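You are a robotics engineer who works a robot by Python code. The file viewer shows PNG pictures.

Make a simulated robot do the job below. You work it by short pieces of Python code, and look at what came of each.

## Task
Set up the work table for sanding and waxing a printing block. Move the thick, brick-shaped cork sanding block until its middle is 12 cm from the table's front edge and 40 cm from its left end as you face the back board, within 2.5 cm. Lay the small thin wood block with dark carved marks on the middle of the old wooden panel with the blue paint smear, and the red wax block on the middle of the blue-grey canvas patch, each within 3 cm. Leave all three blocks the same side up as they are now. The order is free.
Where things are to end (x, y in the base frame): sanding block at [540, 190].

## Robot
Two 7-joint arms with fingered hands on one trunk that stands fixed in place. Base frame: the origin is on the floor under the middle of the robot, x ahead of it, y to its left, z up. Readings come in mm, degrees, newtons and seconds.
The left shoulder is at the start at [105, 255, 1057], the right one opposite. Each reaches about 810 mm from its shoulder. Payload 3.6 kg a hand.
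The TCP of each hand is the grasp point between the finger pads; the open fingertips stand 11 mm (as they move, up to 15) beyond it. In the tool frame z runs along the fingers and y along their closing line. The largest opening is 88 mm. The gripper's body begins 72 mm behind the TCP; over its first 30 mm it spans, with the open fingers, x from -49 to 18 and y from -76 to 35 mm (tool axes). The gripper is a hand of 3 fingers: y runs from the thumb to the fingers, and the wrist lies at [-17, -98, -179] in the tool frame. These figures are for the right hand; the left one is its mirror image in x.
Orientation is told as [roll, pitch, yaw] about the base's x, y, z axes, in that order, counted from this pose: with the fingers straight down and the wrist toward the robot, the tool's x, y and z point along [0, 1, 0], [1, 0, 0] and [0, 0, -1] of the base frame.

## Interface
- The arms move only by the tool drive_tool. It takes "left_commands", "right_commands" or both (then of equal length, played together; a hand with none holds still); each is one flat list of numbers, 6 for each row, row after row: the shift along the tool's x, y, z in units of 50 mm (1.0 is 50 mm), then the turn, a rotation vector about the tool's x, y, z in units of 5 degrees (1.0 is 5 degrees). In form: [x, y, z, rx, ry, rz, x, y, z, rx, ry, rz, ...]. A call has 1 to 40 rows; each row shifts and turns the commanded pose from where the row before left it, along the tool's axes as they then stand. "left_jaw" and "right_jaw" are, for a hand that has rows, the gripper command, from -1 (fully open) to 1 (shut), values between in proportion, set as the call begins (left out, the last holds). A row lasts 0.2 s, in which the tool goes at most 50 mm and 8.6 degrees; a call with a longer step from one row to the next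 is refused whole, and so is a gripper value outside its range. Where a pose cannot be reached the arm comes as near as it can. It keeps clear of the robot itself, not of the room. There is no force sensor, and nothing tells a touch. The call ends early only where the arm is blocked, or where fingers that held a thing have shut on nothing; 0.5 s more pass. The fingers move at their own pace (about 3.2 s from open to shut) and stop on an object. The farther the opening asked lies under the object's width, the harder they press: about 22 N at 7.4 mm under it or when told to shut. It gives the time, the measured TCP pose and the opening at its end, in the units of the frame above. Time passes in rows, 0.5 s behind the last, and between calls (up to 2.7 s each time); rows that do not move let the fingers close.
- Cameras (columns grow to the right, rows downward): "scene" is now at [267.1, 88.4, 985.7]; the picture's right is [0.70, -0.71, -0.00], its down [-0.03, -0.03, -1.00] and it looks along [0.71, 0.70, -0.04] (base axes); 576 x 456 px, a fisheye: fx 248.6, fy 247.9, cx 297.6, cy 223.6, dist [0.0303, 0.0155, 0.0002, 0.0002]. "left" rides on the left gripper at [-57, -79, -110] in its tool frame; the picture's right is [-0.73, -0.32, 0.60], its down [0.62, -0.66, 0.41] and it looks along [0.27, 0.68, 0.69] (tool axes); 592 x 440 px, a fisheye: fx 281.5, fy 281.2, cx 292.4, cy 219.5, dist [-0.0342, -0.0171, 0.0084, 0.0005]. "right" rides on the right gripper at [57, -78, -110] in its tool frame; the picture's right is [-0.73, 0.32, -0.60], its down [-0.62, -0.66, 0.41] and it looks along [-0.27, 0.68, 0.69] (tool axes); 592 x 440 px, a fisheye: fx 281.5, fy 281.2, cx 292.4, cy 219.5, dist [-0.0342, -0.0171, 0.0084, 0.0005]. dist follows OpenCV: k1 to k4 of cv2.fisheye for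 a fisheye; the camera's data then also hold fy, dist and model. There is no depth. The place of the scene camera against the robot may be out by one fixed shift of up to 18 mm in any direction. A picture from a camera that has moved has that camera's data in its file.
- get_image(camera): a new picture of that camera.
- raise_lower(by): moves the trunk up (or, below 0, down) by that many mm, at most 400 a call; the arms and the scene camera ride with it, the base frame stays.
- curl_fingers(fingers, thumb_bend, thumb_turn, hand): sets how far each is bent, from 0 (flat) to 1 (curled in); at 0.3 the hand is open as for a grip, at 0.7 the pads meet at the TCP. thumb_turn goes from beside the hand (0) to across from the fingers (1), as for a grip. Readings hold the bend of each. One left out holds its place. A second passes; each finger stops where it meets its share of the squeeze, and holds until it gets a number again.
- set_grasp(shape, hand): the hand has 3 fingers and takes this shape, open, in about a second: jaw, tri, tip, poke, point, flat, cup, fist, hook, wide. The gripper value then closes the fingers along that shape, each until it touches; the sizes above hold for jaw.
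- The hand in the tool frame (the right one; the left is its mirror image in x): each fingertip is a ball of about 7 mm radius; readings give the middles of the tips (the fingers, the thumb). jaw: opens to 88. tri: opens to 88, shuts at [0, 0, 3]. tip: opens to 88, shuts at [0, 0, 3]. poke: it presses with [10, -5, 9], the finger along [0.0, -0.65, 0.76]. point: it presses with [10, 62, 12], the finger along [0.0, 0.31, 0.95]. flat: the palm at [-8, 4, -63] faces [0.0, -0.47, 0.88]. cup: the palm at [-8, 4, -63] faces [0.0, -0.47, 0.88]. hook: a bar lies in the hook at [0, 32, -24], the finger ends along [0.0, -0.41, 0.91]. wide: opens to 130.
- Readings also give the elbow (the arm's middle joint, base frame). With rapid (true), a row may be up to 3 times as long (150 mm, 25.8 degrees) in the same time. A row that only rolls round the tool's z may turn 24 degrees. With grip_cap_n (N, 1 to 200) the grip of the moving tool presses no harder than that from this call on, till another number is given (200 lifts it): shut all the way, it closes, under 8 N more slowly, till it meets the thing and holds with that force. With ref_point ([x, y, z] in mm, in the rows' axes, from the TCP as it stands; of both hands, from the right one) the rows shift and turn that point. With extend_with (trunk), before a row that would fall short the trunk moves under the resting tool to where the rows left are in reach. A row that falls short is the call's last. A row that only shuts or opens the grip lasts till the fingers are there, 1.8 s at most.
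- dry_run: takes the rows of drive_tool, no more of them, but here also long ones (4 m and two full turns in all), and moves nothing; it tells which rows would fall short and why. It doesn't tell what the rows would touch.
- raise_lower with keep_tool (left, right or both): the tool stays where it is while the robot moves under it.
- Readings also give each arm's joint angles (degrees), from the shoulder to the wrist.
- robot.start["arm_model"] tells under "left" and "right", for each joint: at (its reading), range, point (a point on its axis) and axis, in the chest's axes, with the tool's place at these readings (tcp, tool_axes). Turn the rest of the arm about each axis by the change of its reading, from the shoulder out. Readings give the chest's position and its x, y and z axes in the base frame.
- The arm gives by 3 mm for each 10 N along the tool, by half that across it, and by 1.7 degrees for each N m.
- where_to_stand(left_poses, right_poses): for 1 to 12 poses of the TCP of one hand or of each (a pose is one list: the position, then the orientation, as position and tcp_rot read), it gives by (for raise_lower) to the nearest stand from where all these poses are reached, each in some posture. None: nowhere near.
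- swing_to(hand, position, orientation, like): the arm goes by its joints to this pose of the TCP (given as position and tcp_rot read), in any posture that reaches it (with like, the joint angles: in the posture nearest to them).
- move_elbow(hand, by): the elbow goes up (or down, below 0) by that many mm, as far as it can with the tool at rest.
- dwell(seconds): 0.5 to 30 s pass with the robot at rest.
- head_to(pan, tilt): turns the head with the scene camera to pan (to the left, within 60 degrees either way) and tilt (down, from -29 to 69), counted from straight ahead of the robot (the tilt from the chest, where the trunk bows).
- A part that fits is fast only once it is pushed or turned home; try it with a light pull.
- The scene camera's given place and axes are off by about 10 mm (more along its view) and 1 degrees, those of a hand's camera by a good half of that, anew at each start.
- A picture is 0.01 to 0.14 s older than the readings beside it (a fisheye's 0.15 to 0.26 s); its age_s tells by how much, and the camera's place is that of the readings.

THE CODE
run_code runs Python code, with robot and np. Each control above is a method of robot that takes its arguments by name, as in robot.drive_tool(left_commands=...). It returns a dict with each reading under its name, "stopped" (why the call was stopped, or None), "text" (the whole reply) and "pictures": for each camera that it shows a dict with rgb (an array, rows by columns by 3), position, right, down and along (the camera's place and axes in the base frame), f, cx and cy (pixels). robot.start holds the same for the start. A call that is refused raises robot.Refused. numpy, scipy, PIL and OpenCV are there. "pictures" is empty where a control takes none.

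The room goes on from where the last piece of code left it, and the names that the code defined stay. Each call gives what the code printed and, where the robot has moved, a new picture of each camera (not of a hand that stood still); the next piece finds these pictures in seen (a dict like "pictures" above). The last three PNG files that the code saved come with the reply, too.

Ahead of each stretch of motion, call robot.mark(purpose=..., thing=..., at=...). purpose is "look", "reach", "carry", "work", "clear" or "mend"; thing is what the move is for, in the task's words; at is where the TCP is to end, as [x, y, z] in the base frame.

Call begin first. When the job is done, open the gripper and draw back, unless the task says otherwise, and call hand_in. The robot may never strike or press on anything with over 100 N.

Request:
begin()

```text
The code runs in /workdir/runs/start0.
time_s: 0.0
left_position: [393.0, 416.9, 1161.2]
left_tcp_rot: [0.1, 0.1, 0.1]
left_gripper_width: 87.6
left_shape: jaw
left_bend: [0.3, 0.3, 0.97]
left_fingertips: [[-10.1, 50.6, 2.7], [9.6, 51.4, 3.1], [0.3, -51.0, 0.3]]
left_joint angles: [35.2, 109.4, 23.9, 112.0, 110.3, -90.4, 28.6]
left_elbow: [88.9, 544.8, 1175.5]
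right_position: [412.0, 36.7, 1084.3]
right_tcp_rot: [-0.1, 0.1, 0.1]
right_gripper_width: 87.7
right_shape: jaw
right_bend: [0.3, 0.3, 0.97]
right_fingertips: [[10.2, 51.0, 2.4], [-9.4, 51.8, 2.5], [0.1, -51.1, 1.3]]
right_joint angles: [126.6, 4.4, -69.7, 108.1, -97.3, 112.1, -80.1]
right_elbow: [386.8, -252.6, 1193.0]
trunk travel left (down, up): [-202.0, 555.0]
chest position: [89.1, 1.6, 1060.6]
chest axes: [[0.9743, 0.0001, -0.225], [-0.0004, 1.0, -0.0014], [0.225, 0.0014, 0.9743]]
head pan, tilt: [44.5, 2.2]
at 0 s; pictures: scene, right, left
```

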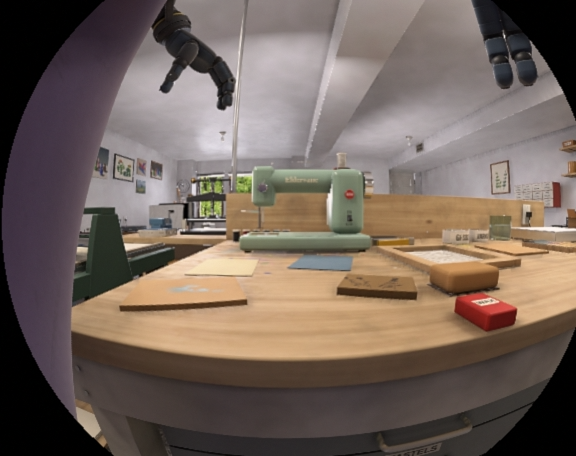

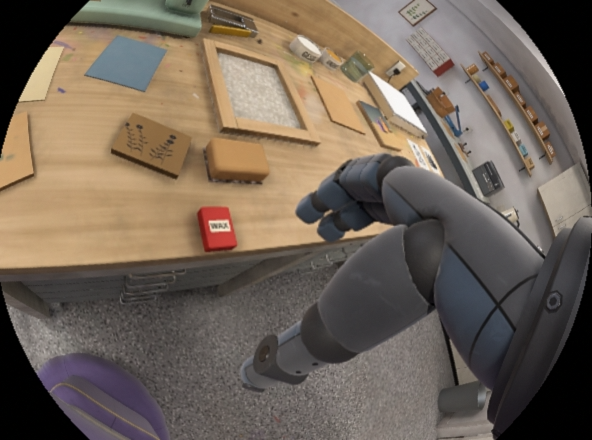

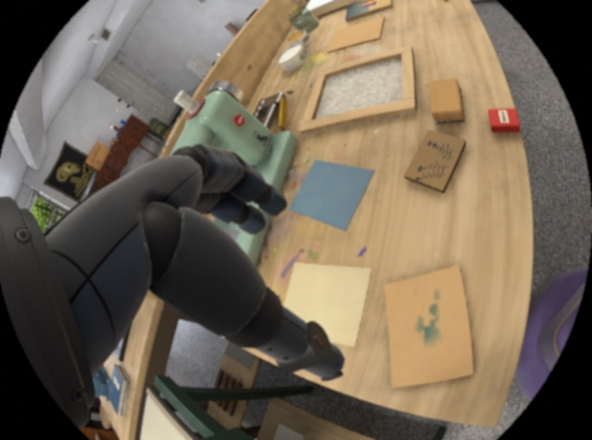

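```python
import cv2, json
from PIL import Image
s=robot.start
print(s.keys())
P0=s['pictures']
for k,p in P0.items():
    print(k,{a:(b if a!='rgb' else b.shape) for a,b in p.items()})
print(json.dumps(s['arm_model'],default=str))
def save(p,name,sc=2,box=None):
    im=Image.fromarray(np.asarray(p['rgb']).astype(np.uint8))
    if box: im=im.crop(box)
    im=im.resize((int(im.width*sc),int(im.height*sc)),Image.BICUBIC); im.save(name)
for k in P0: save(P0[k],k+'0.png',2.5)
```

```text
dict_keys(['stopped', 'text', 'time_s', 'left_position', 'left_tcp_rot', 'left_gripper_width', 'left_shape', 'left_bend', 'left_fingertips', 'left_joint angles', 'left_elbow', 'right_position', 'right_tcp_rot', 'right_gripper_width', 'right_shape', 'right_bend', 'right_fingertips', 'right_joint angles', 'right_elbow', 'trunk travel left (down, up)', 'chest position', 'chest axes', 'head pan, tilt', 'pictures', 'arm_model'])
scene {'position': array([267.1,  88.4, 985.7]), 'right': array([ 0.7013, -0.7128, -0.0014]), 'down': array([-0.0307, -0.0282, -0.9991]), 'along': array([ 0.7122,  0.7008, -0.0417]), 'f': 248.6, 'cx': 297.6, 'cy': 223.6, 'fy': 247.9, 'dist': array([0.0303, 0.0155, 0.0002, 0.0002]), 'model': 'fisheye', 'age_s': 0.205, 'rgb': (456, 576, 3)}
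right {'position': array([ 334.3,   91.6, 1192.7]), 'right': array([ 0.3197, -0.7333,  0.6001]), 'down': array([-0.6653, -0.6247, -0.4089]), 'along': array([ 0.6746, -0.2685, -0.6876]), 'f': 281.5, 'cx': 292.4, 'cy': 219.5, 'fy': 281.2, 'dist': array([-0.0342, -0.0171,  0.0084,  0.0005]), 'model': 'fisheye', 'age_s': 0.229, 'rgb': (440, 592, 3)}
left {'position': array([ 314.9,  360.2, 1269.8]), 'right': array([-0.3171, -0.7354, -0.5989]), 'down': array([-0.6665,  0.6221, -0.411 ]), 'along': array([ 0.6747,  0.2688, -0.6874]), 'f': 281.5, 'cx': 292.4, 'cy': 219.5, 'fy': 281.2, 'dist': array([-0.0342, -0.0171,  0.0084,  0.0005]), 'model': 'fisheye', 'age_s': 0.214, 'rgb': (440, 592, 3)}
{"left": {"at": [35.17, 109.36, 23.87, 112.01, 110.33, -90.35, 28.56], "range": [[-66.0, 170.0], [-23.0, 147.0], [-147.0, 147.0], [2.0, 144.0], [-164.0, 164.0], [-115.0, 115.0], [-172.0, 172.0]], "point": [[16.3, 185.1, 0.6], [16.2, 253.2, 0.7], [-1.8, 341.4, 26.1], [-28.4, 543.5, 109.9], [23.6, 523.4, 188.9], [133.0, 429.6, 321.5], [175.2, 429.7, 286.3]], "axis": [[0.0003, -1.0, -0.0013], [0.8156, -0.0005, 0.5787], [0.1921, -0.943, -0.2716], [0.8292, 0.304, -0.469], [-0.5586, 0.4786, -0.6774], [-0.3056, -0.878, -0.3684], [-0.7676, -0.0018, 0.6409]], "slides": [false, false, false, false, false, false, false], "tcp": [269.0, 413.3, 169.5], "tool_axes": [[-0.0009, 1.0, 0.0017], [0.9738, 0.0005, 0.2273], [0.2273, 0.0019, -0.9738]]}, "right": {"at": [126.64, 4.39, -69.73, 108.1, -97.34, 112.08, -80.11], "range": [[-66.0, 170.0], [-23.0, 147.0], [-147.0, 147.0], [2.0, 144.0], [-164.0, 164.0], [-115.0, 115.0], [-172.0, 172.0]], "point": [[16.4, -188.0, 0.1], [16.4, -256.0, 0.0], [91.1, -263.3, 55.9], [261.0, -252.8, 195.8], [245.7, -162.4, 226.3], [169.2, 16.3, 249.8], [211.4, 16.4, 214.5]], "axis":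 [[0.0003, -1.0, -0.0013], [0.5994, 0.0012, -0.8005], [0.7981, -0.0771, 0.5975], [-0.5834, -0.3465, 0.7346], [-0.391, 0.9125, 0.1199], [-0.6315, -0.1712, -0.7562], [0.7674, 0.0012, -0.6411]], "slides": [false, false, false, false, false, false, false], "tcp": [305.1, 33.3, 97.8], "tool_axes": [[-0.0005, 1.0, 0.0013], [0.9739, 0.0002, 0.227], [0.227, 0.0014, -0.9739]]}}
at 0 s; pictures: scene0.png, right0.png, left0.png
```

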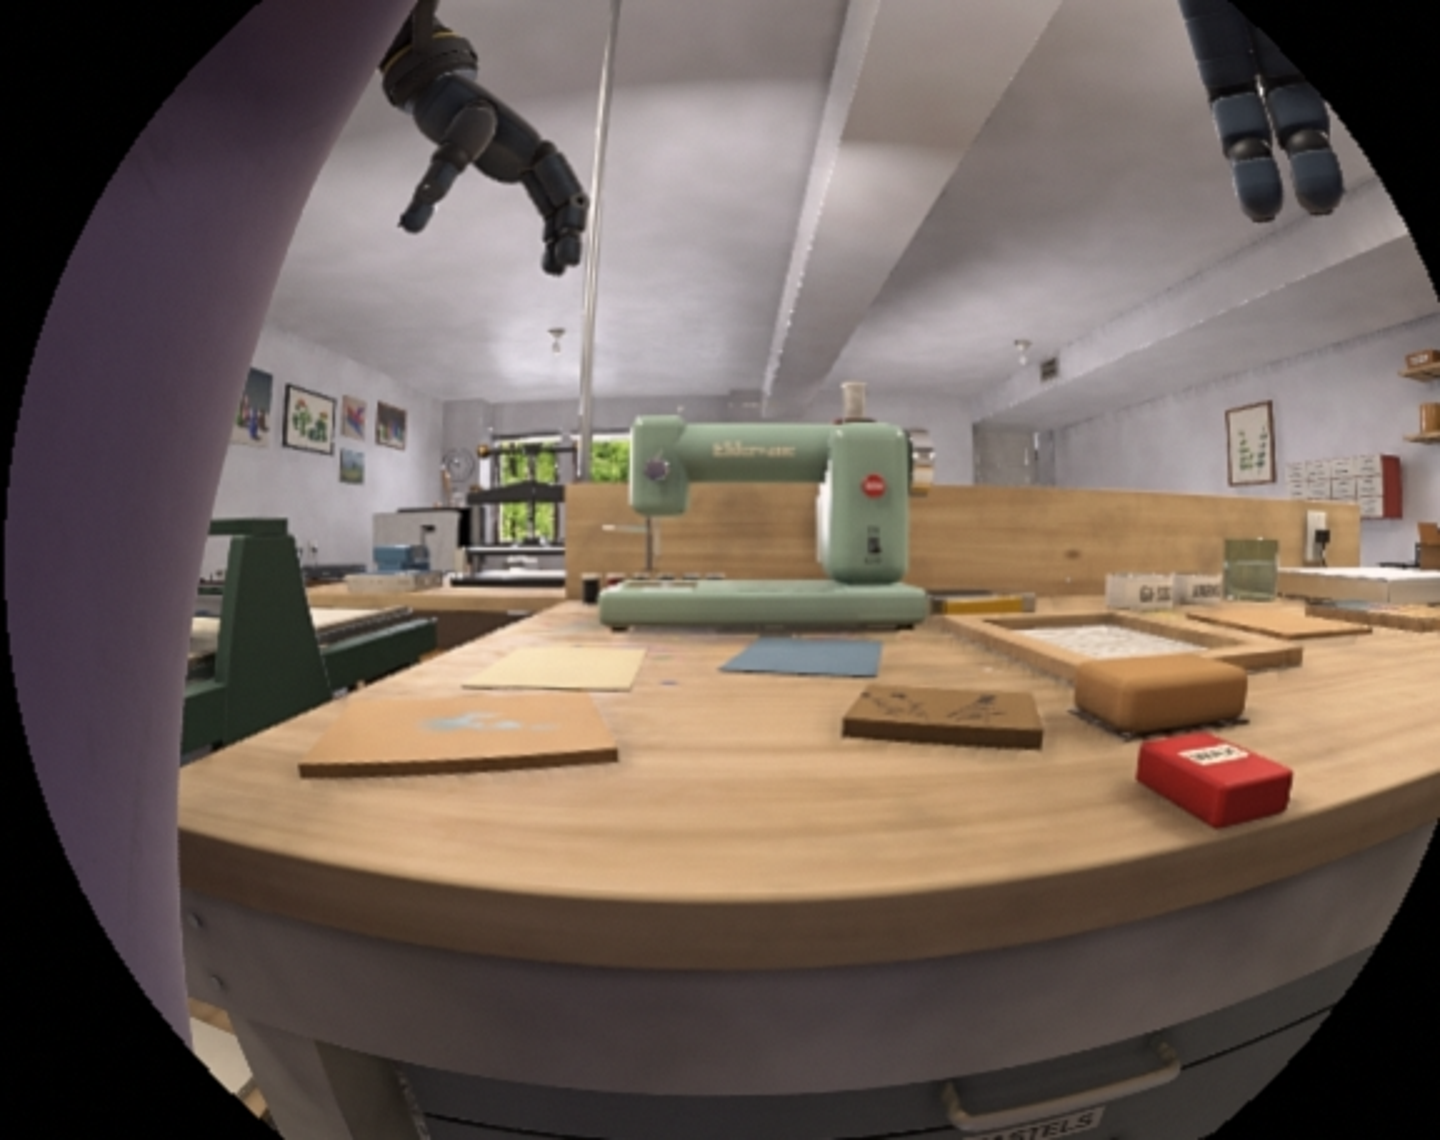

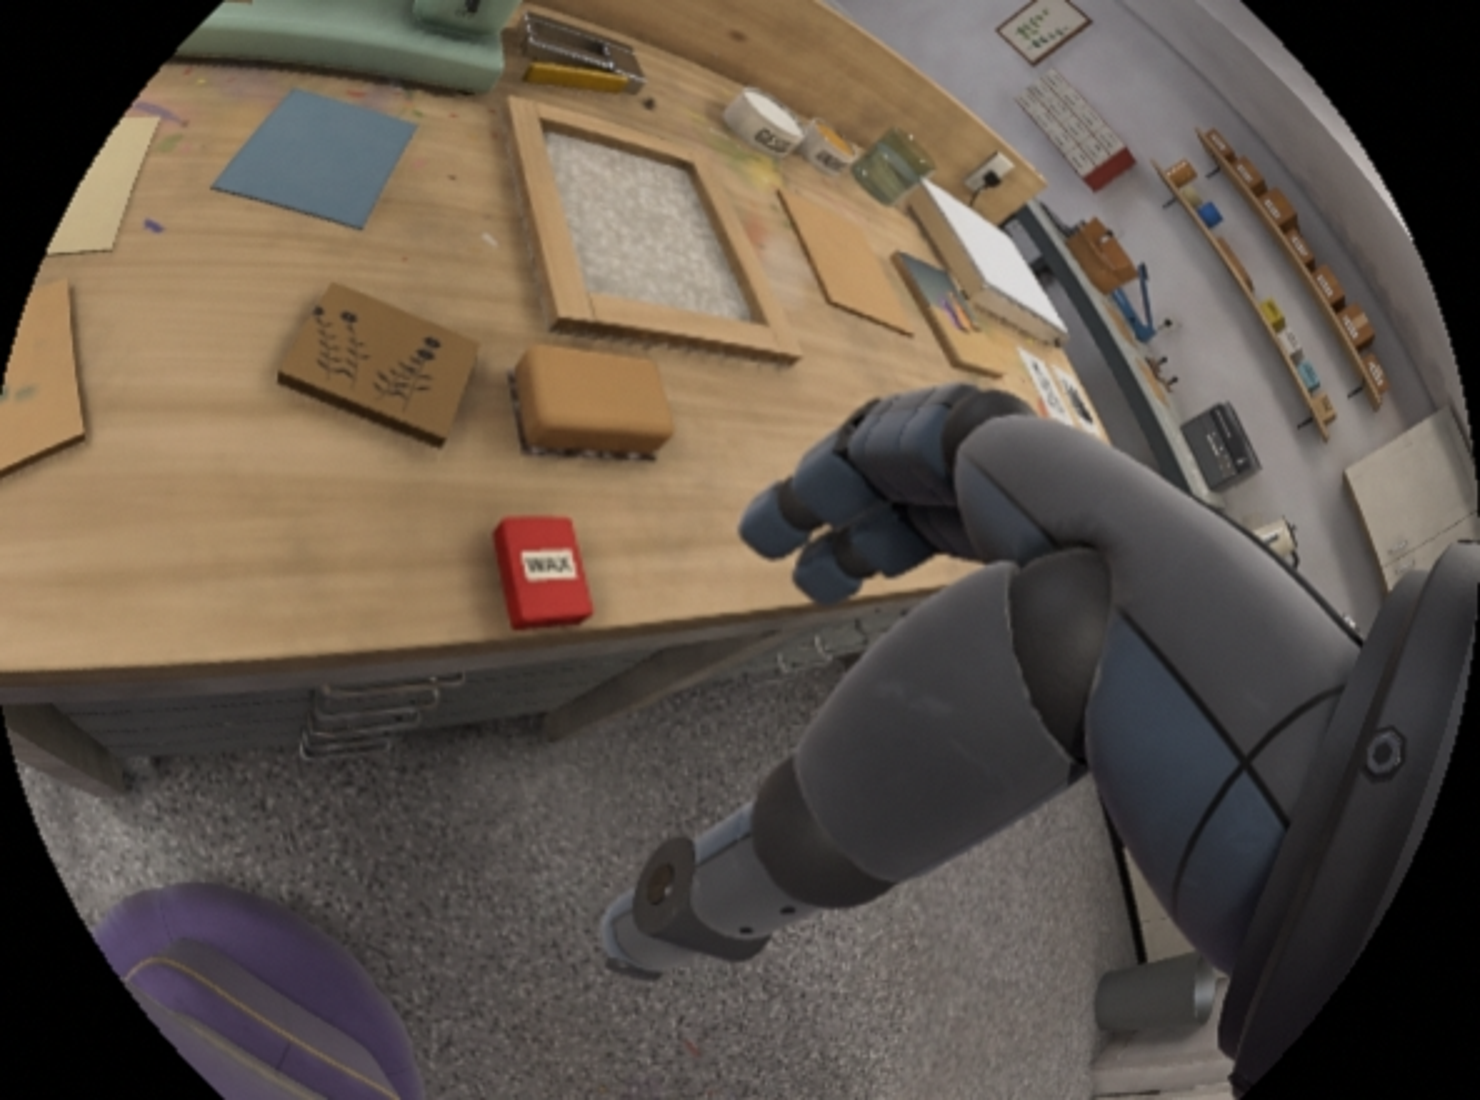

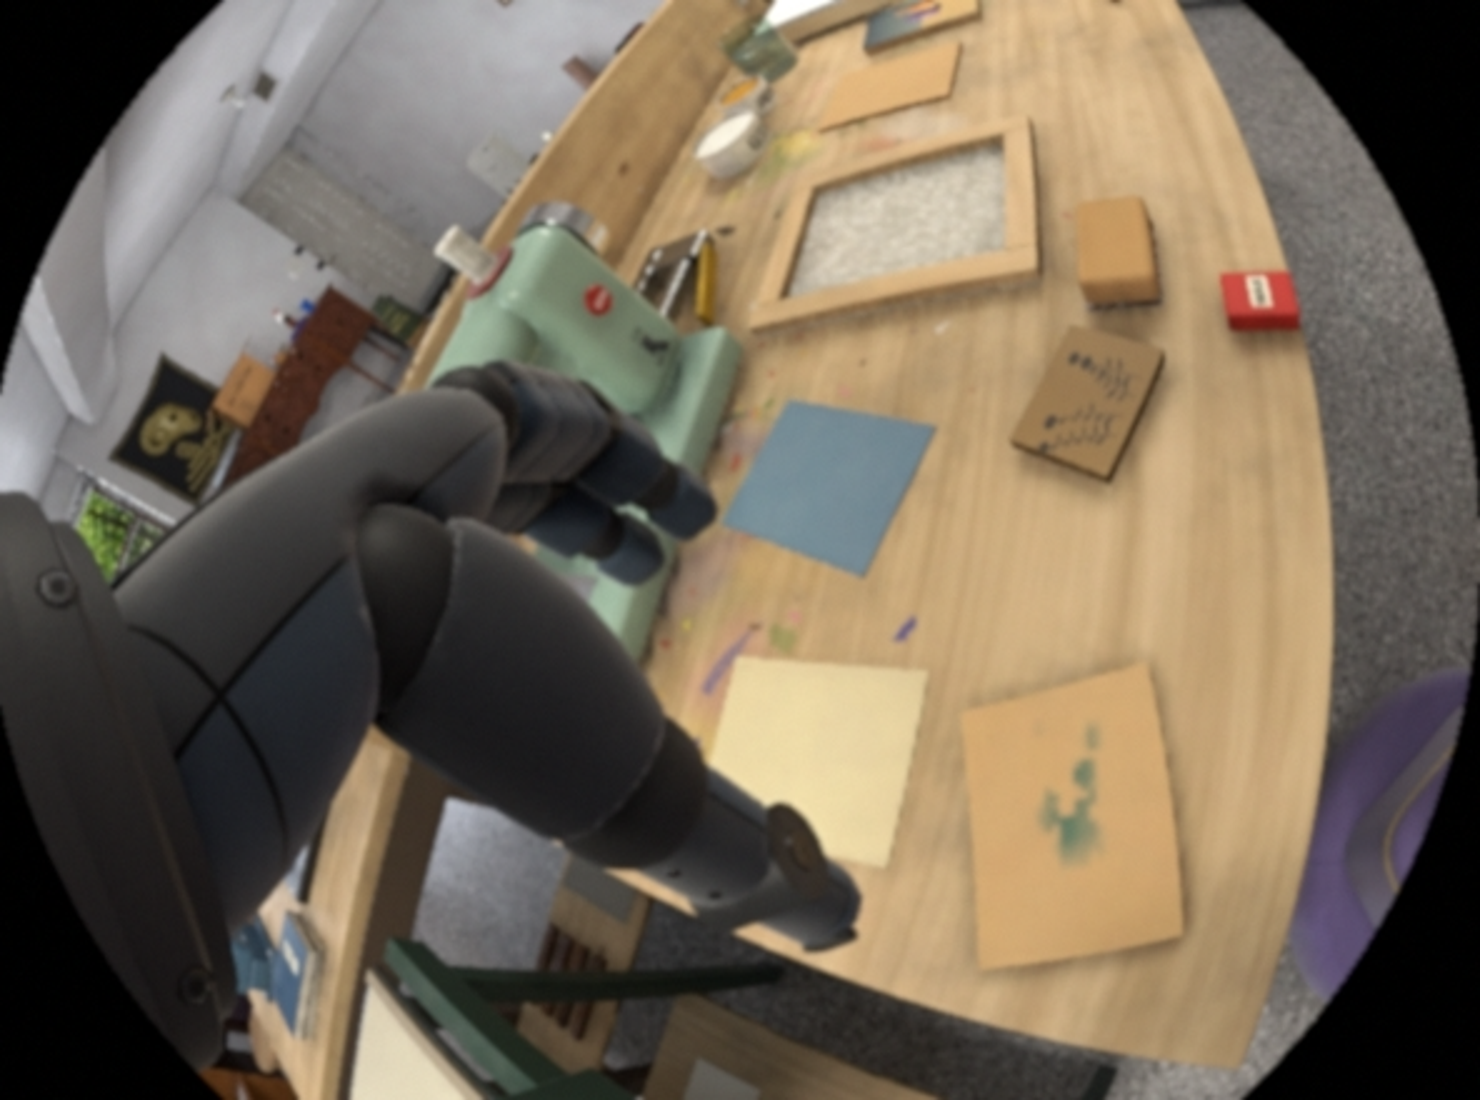

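```python
def ray(p,u,v):
    x=(u-p['cx'])/p['f']; y=(v-p['cy'])/p['fy']
    rd=np.hypot(x,y); k=p['dist']; th=rd
    for _ in range(30):
        f=th*(1+k[0]*th**2+k[1]*th**4+k[2]*th**6+k[3]*th**8)-rd
        df=1+3*k[0]*th**2+5*k[1]*th**4+7*k[2]*th**6+9*k[3]*th**8
        th-=f/df
    s_=np.sin(th)/max(rd,1e-9)
    d=x*s_*np.array(p['right'])+y*s_*np.array(p['down'])+np.cos(th)*np.array(p['along'])
    return np.array(p['position'],float),d/np.linalg.norm(d)
def proj(p,X):
    X=np.atleast_2d(X).astype(float)-np.array(p['position'])
    x=X@np.array(p['right']);y=X@np.array(p['down']);z=X@np.array(p['along'])
    r=np.hypot(x,y);th=np.arctan2(r,z);k=p['dist']
    rd=th*(1+k[0]*th**2+k[1]*th**4+k[2]*th**6+k[3]*th**8)
    return np.stack([p['cx']+p['f']*rd*x/np.maximum(r,1e-9),p['cy']+p['fy']*rd*y/np.maximum(r,1e-9)],-1)
def tri(rs):
    A=np.zeros((3,3));b=np.zeros(3)
    for o,d in rs:
        M=np.eye(3)-np.outer(d,d);A+=M;b+=M@o
    X=np.linalg.solve(A,b)
    return X,[round(float(np.linalg.norm(np.cross(X-o,d))),1) for o,d in rs]
def onz(p,u,v,z):
    o,d=ray(p,u,v);return o+d*(z-o[2])/d[2]
def U(a,sc=2.5,off=(0,0)): return ((a[0]+.5)/sc-.5+off[0],(a[1]+.5)/sc-.5+off[1])
np.set_printoptions(precision=1,suppress=True)
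pts={
'can_ln':dict(right=(212,187),left=(864,576),scene=(720,671)),
'can_rn':dict(right=(361,227),left=(936,426),scene=(878,676)),
'can_rf':dict(right=(418,125),left=(788,401),scene=(882,641)),
'can_lf':dict(right=(296,88),left=(724,524),scene=(757,637)),
'yel_rn':dict(right=(111,250),left=(927,671),scene=(631,690)),
'yel_rf':dict(right=(160,117),left=(738,657),scene=(646,649)),
'pan_rf':dict(right=(68,280),left=(962,714),scene=(589,694)),
'pan_rn':dict(right=(84,434),left=(1146,663),scene=(617,750)),
'wood_ln':dict(right=(278,372),left=(1108,474),scene=(843,718)),
'wood_rn':dict(right=(444,437),left=(1163,349),scene=(1042,730)),
'wood_rf':dict(right=(479,343),left=(1073,324),scene=(1034,692)),
'wood_lf':dict(right=(332,282),left=(1012,439),scene=(866,685)),
'purple':dict(right=(153,226),left=(906,629),scene=(670,683)),
'frame_rn':dict(right=(802,356),left=(1029,116),scene=(1302,648)),
'frame_lf':dict(right=(508,97),left=(750,328)),
'waxlabel':dict(right=(549,565),left=(1258,292),scene=(1213,754)),
}
for n,d in pts.items():
    print(n,tri([ray(P0[c],*U(d[c])) for c in ('right','left')]),tri([ray(P0[c],*U(d[c])) for c in d]))
```

```text
can_ln (array([618.4, 439.6, 844.2]), [2.6, 2.6]) (array([596.9, 429.4, 872.6]), [14.0, 5.6, 10.0])
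can_rn (array([684.9, 324.2, 845.8]), [3.4, 3.4]) (array([658.3, 322. , 874.9]), [15.3, 5.9, 11.1])
can_rf (array([838.8, 410.3, 838.5]), [2.4, 2.4]) (array([794. , 400.8, 873.8]), [18.2, 5.9, 13.3])
can_lf (array([766.9, 524. , 840.8]), [0.4, 0.4]) (array([727.2, 505.8, 875.3]), [17.9, 4.9, 14.2])
yel_rn (array([522. , 436.7, 844.1]), [3.5, 3.5]) (array([507.5, 426. , 872.8]), [13.5, 6.5, 8.9])
yel_rf (array([633.5, 561.9, 843.2]), [2.0, 2.0]) (array([609.5, 542.6, 873.2]), [14.0, 5.3, 10.1])
pan_rf (array([479.8, 430.6, 849.5]), [2.5, 2.5]) (array([468.8, 420.1, 877.4]), [12.7, 6.2, 8.2])
pan_rn (array([428.6, 317.6, 850.8]), [3.9, 3.9]) (array([420.4, 314.1, 879.8]), [13.8, 7.6, 9.1])
wood_ln (array([542.9, 257.4, 856.7]), [4.6, 4.6]) (array([525.8, 259.5, 885.4]), [15.4, 7.3, 11.1])
wood_rn (array([589. , 154.2, 854.8]), [5.0, 5.0]) (array([567. , 164.8, 886.3]), [16.9, 7.2, 12.3])
wood_rf (array([664.6, 184.9, 855.1]), [3.7, 3.7]) (array([637. , 193.1, 886.4]), [16.7, 6.3, 12.1])
wood_lf (array([619.9, 289.3, 855.1]), [3.3, 3.3]) (array([596. , 289.8, 885.1]), [16.3, 6.3, 12.5])
purple (array([558.7, 433.9, 844.4]), [3.2, 3.2]) (array([541.4, 423.7, 873. ]), [13.8, 6.2, 9.5])
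frame_rn (array([946. , -22.2, 847.3]), [1.9, 1.9]) (array([877.5,  12. , 891.1]), [21.3, 6.6, 15.4])
frame_lf (array([955.3, 393.7, 854.4]), [2.8, 2.8]) (array([955.3, 393.7, 854.4]), [2.8, 2.8])
waxlabel (array([566. ,  56.7, 856.2]), [5.0, 5.0]) (array([541.5,  78.9, 895.6]), [19.1, 7.4, 13.3])
at 0 s; pictures: none, as the robot has not moved
```

```python
from scipy.spatial.transform import Rotation as Rot
R0=np.array([[0,1,0],[1,0,0],[0,0,-1.]]).T
def Rm(rpy): return Rot.from_euler('xyz',rpy,degrees=True).as_matrix()@R0
def rpy_of(R): return Rot.from_matrix(R@R0.T).as_euler('xyz',degrees=True)
def tips(r,h): return np.array(r[h+'_position'])+np.array(r[h+'_fingertips'])@Rm(r[h+'_tcp_rot']).T
from PIL import ImageDraw
def overlay(p,name,Xs,sc=2.5,box=None,rad=None,polys=()):
    im=Image.fromarray(np.asarray(p['rgb']).astype(np.uint8))
    off=(0,0)
    if box: im=im.crop(box); off=box[:2]
    im=im.resize((int(im.width*sc),int(im.height*sc)),Image.BICUBIC)
    dr=ImageDraw.Draw(im)
    T=lambda uv:((uv[0]-off[0]+.5)*sc-.5,(uv[1]-off[1]+.5)*sc-.5)
    for X in Xs:
        u,v=T(proj(p,X)[0])
        r=3 if rad is None else rad/np.linalg.norm(X-p['position'])*p['f']*sc
        dr.ellipse([u-r,v-r,u+r,v+r],outline=(0,255,0))
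    for pl in polys:
        pl=np.array(pl,float)
        for a,b in zip(pl,np.roll(pl,-1,0)):
            dr.line([T(q) for q in proj(p,np.linspace(a,b,12))],fill=(0,255,255))
    im.save(name)
overlay(P0['scene'],'a.png',list(tips(s,'left'))+list(tips(s,'right')),3,(130,0,576,140),7)
overlay(P0['right'],'b.png',list(tips(s,'right')),4,(200,150,420,420),7)
overlay(P0['left'],'c.png',list(tips(s,'left')),4,(170,140,390,410),7)
```

```text
at 0 s; pictures: a.png, b.png, c.png
```

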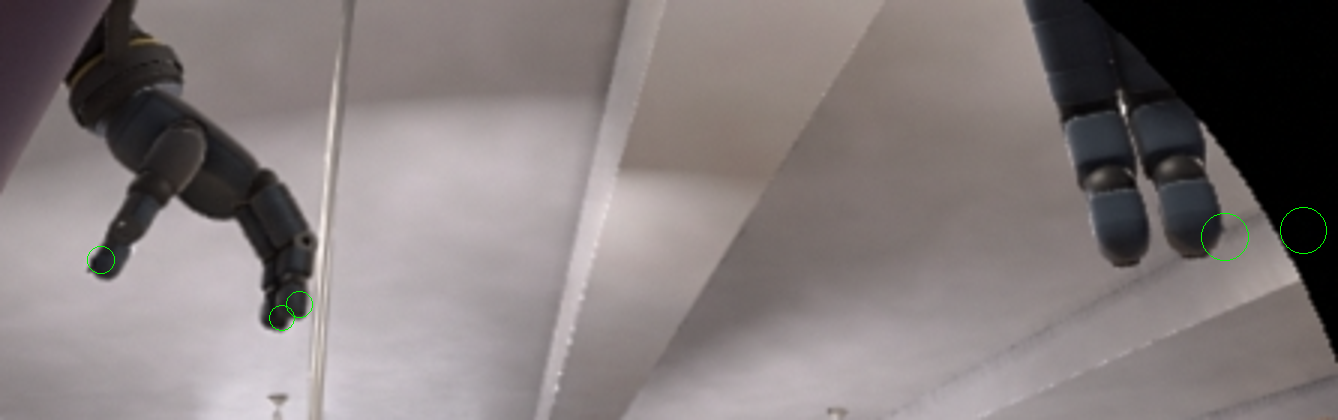

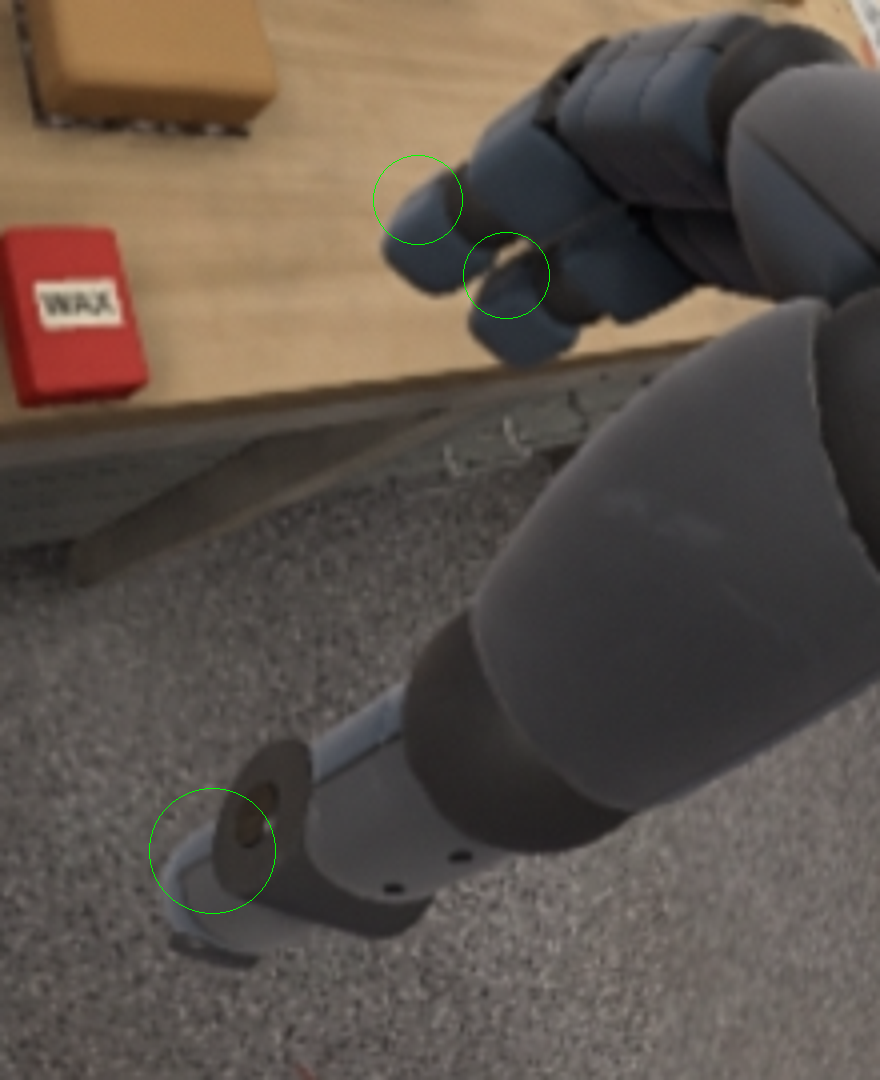

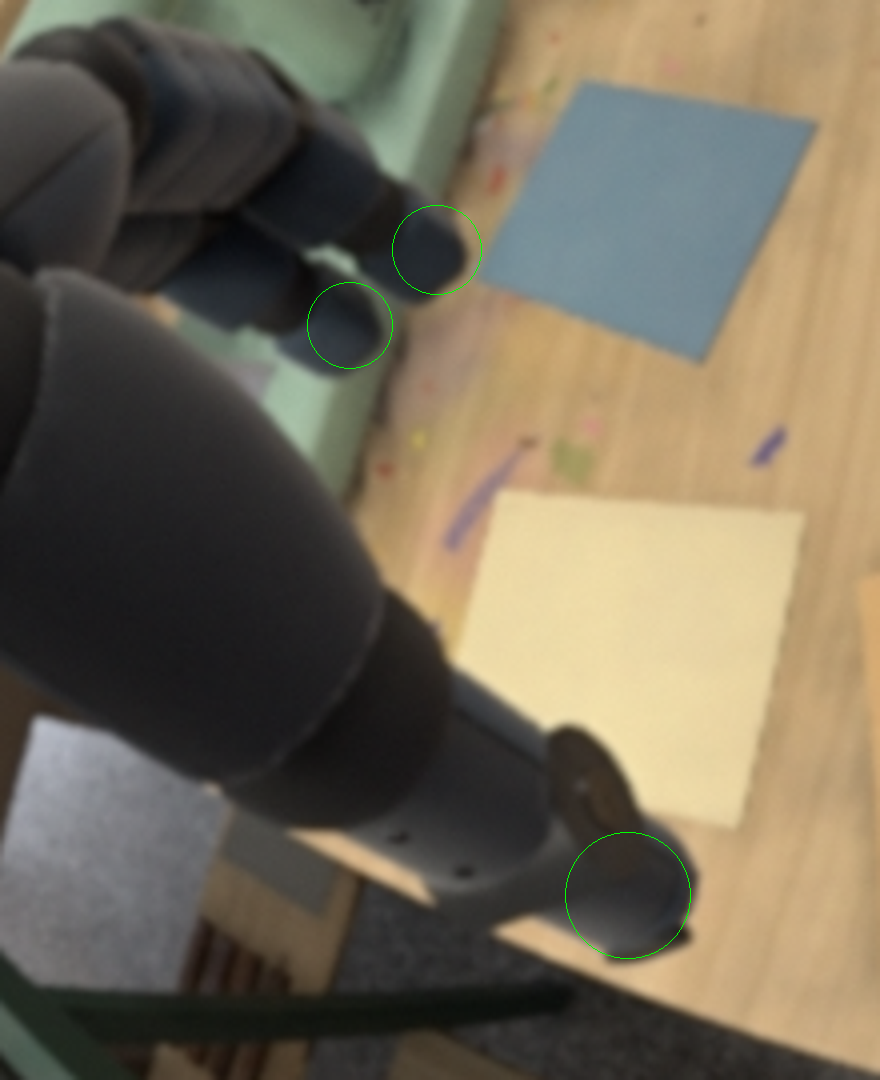

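```python
def avg(cam,n=6):
    ps=[robot.get_image(camera=cam)['pictures'][cam] for _ in range(n)]
    p=dict(ps[0]); p['rgb']=np.mean([q['rgb'].astype(float) for q in ps],0); return p
A0={c:avg(c) for c in P0}
for c in A0: print(A0[c]['position'],P0[c]['position'])
save(A0['right'],'a.png',7,(90,95,290,265))
save(A0['left'],'b.png',8,(390,60,540,205))
save(A0['scene'],'c.png',7,(325,235,530,345))
```

```text
[267.1  88.4 985.7] [267.1  88.4 985.7]
[ 334.3   91.6 1192.7] [ 334.3   91.6 1192.7]
[ 314.9  360.2 1269.8] [ 314.9  360.2 1269.8]
at 0 s; pictures: a.png, b.png, c.png
```

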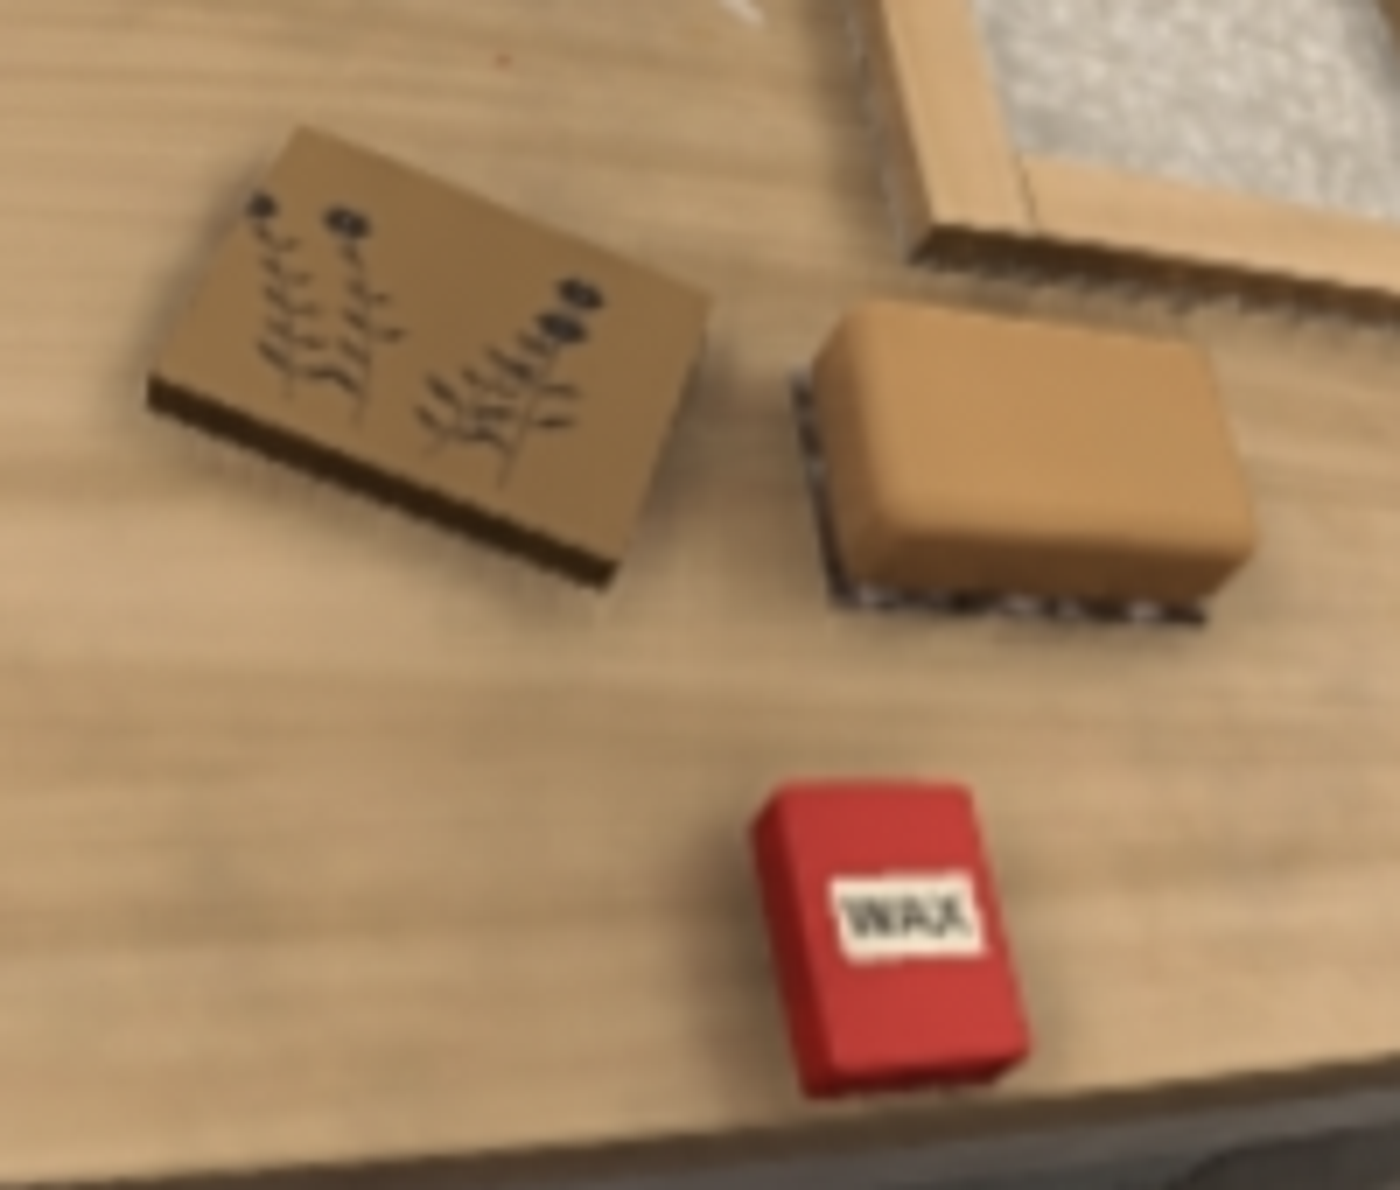

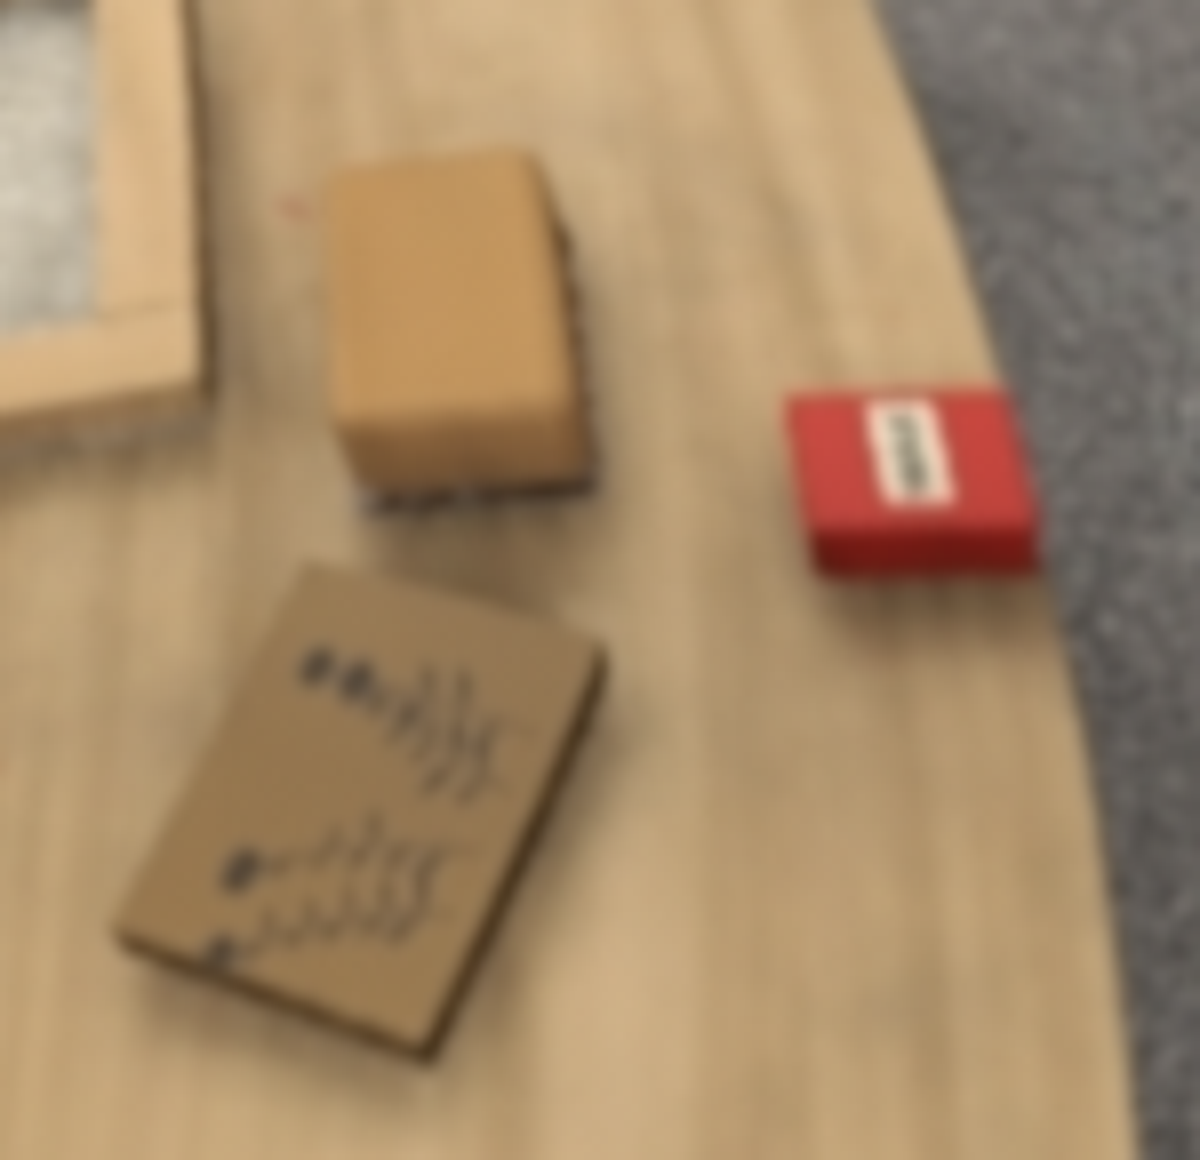

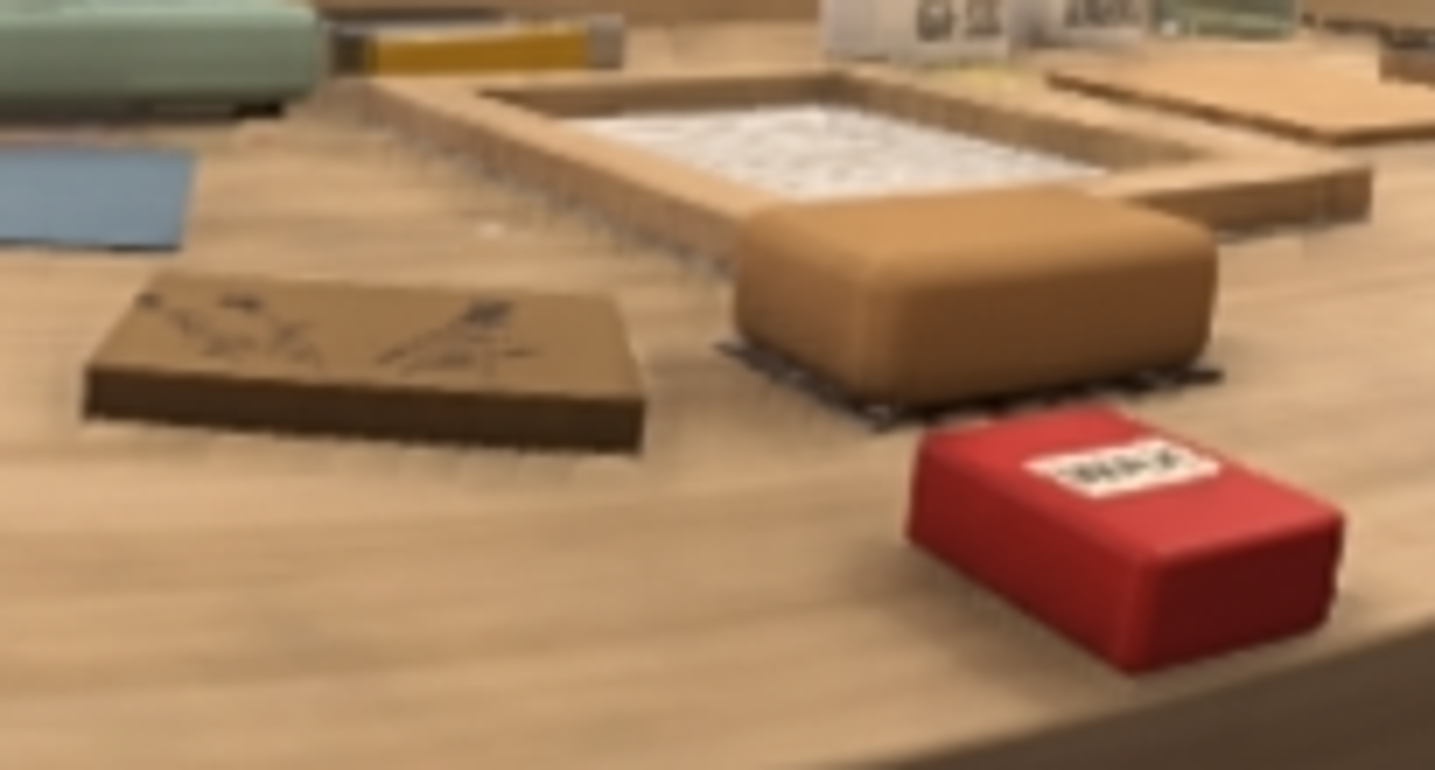

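```python
save(A0['right'],'a.png',6,(0,10,230,200))
save(A0['left'],'b.png',4.5,(270,150,545,435))
save(A0['scene'],'c.png',5.5,(105,235,365,325))
```

```text
at 0 s; pictures: a.png, b.png, c.png
```

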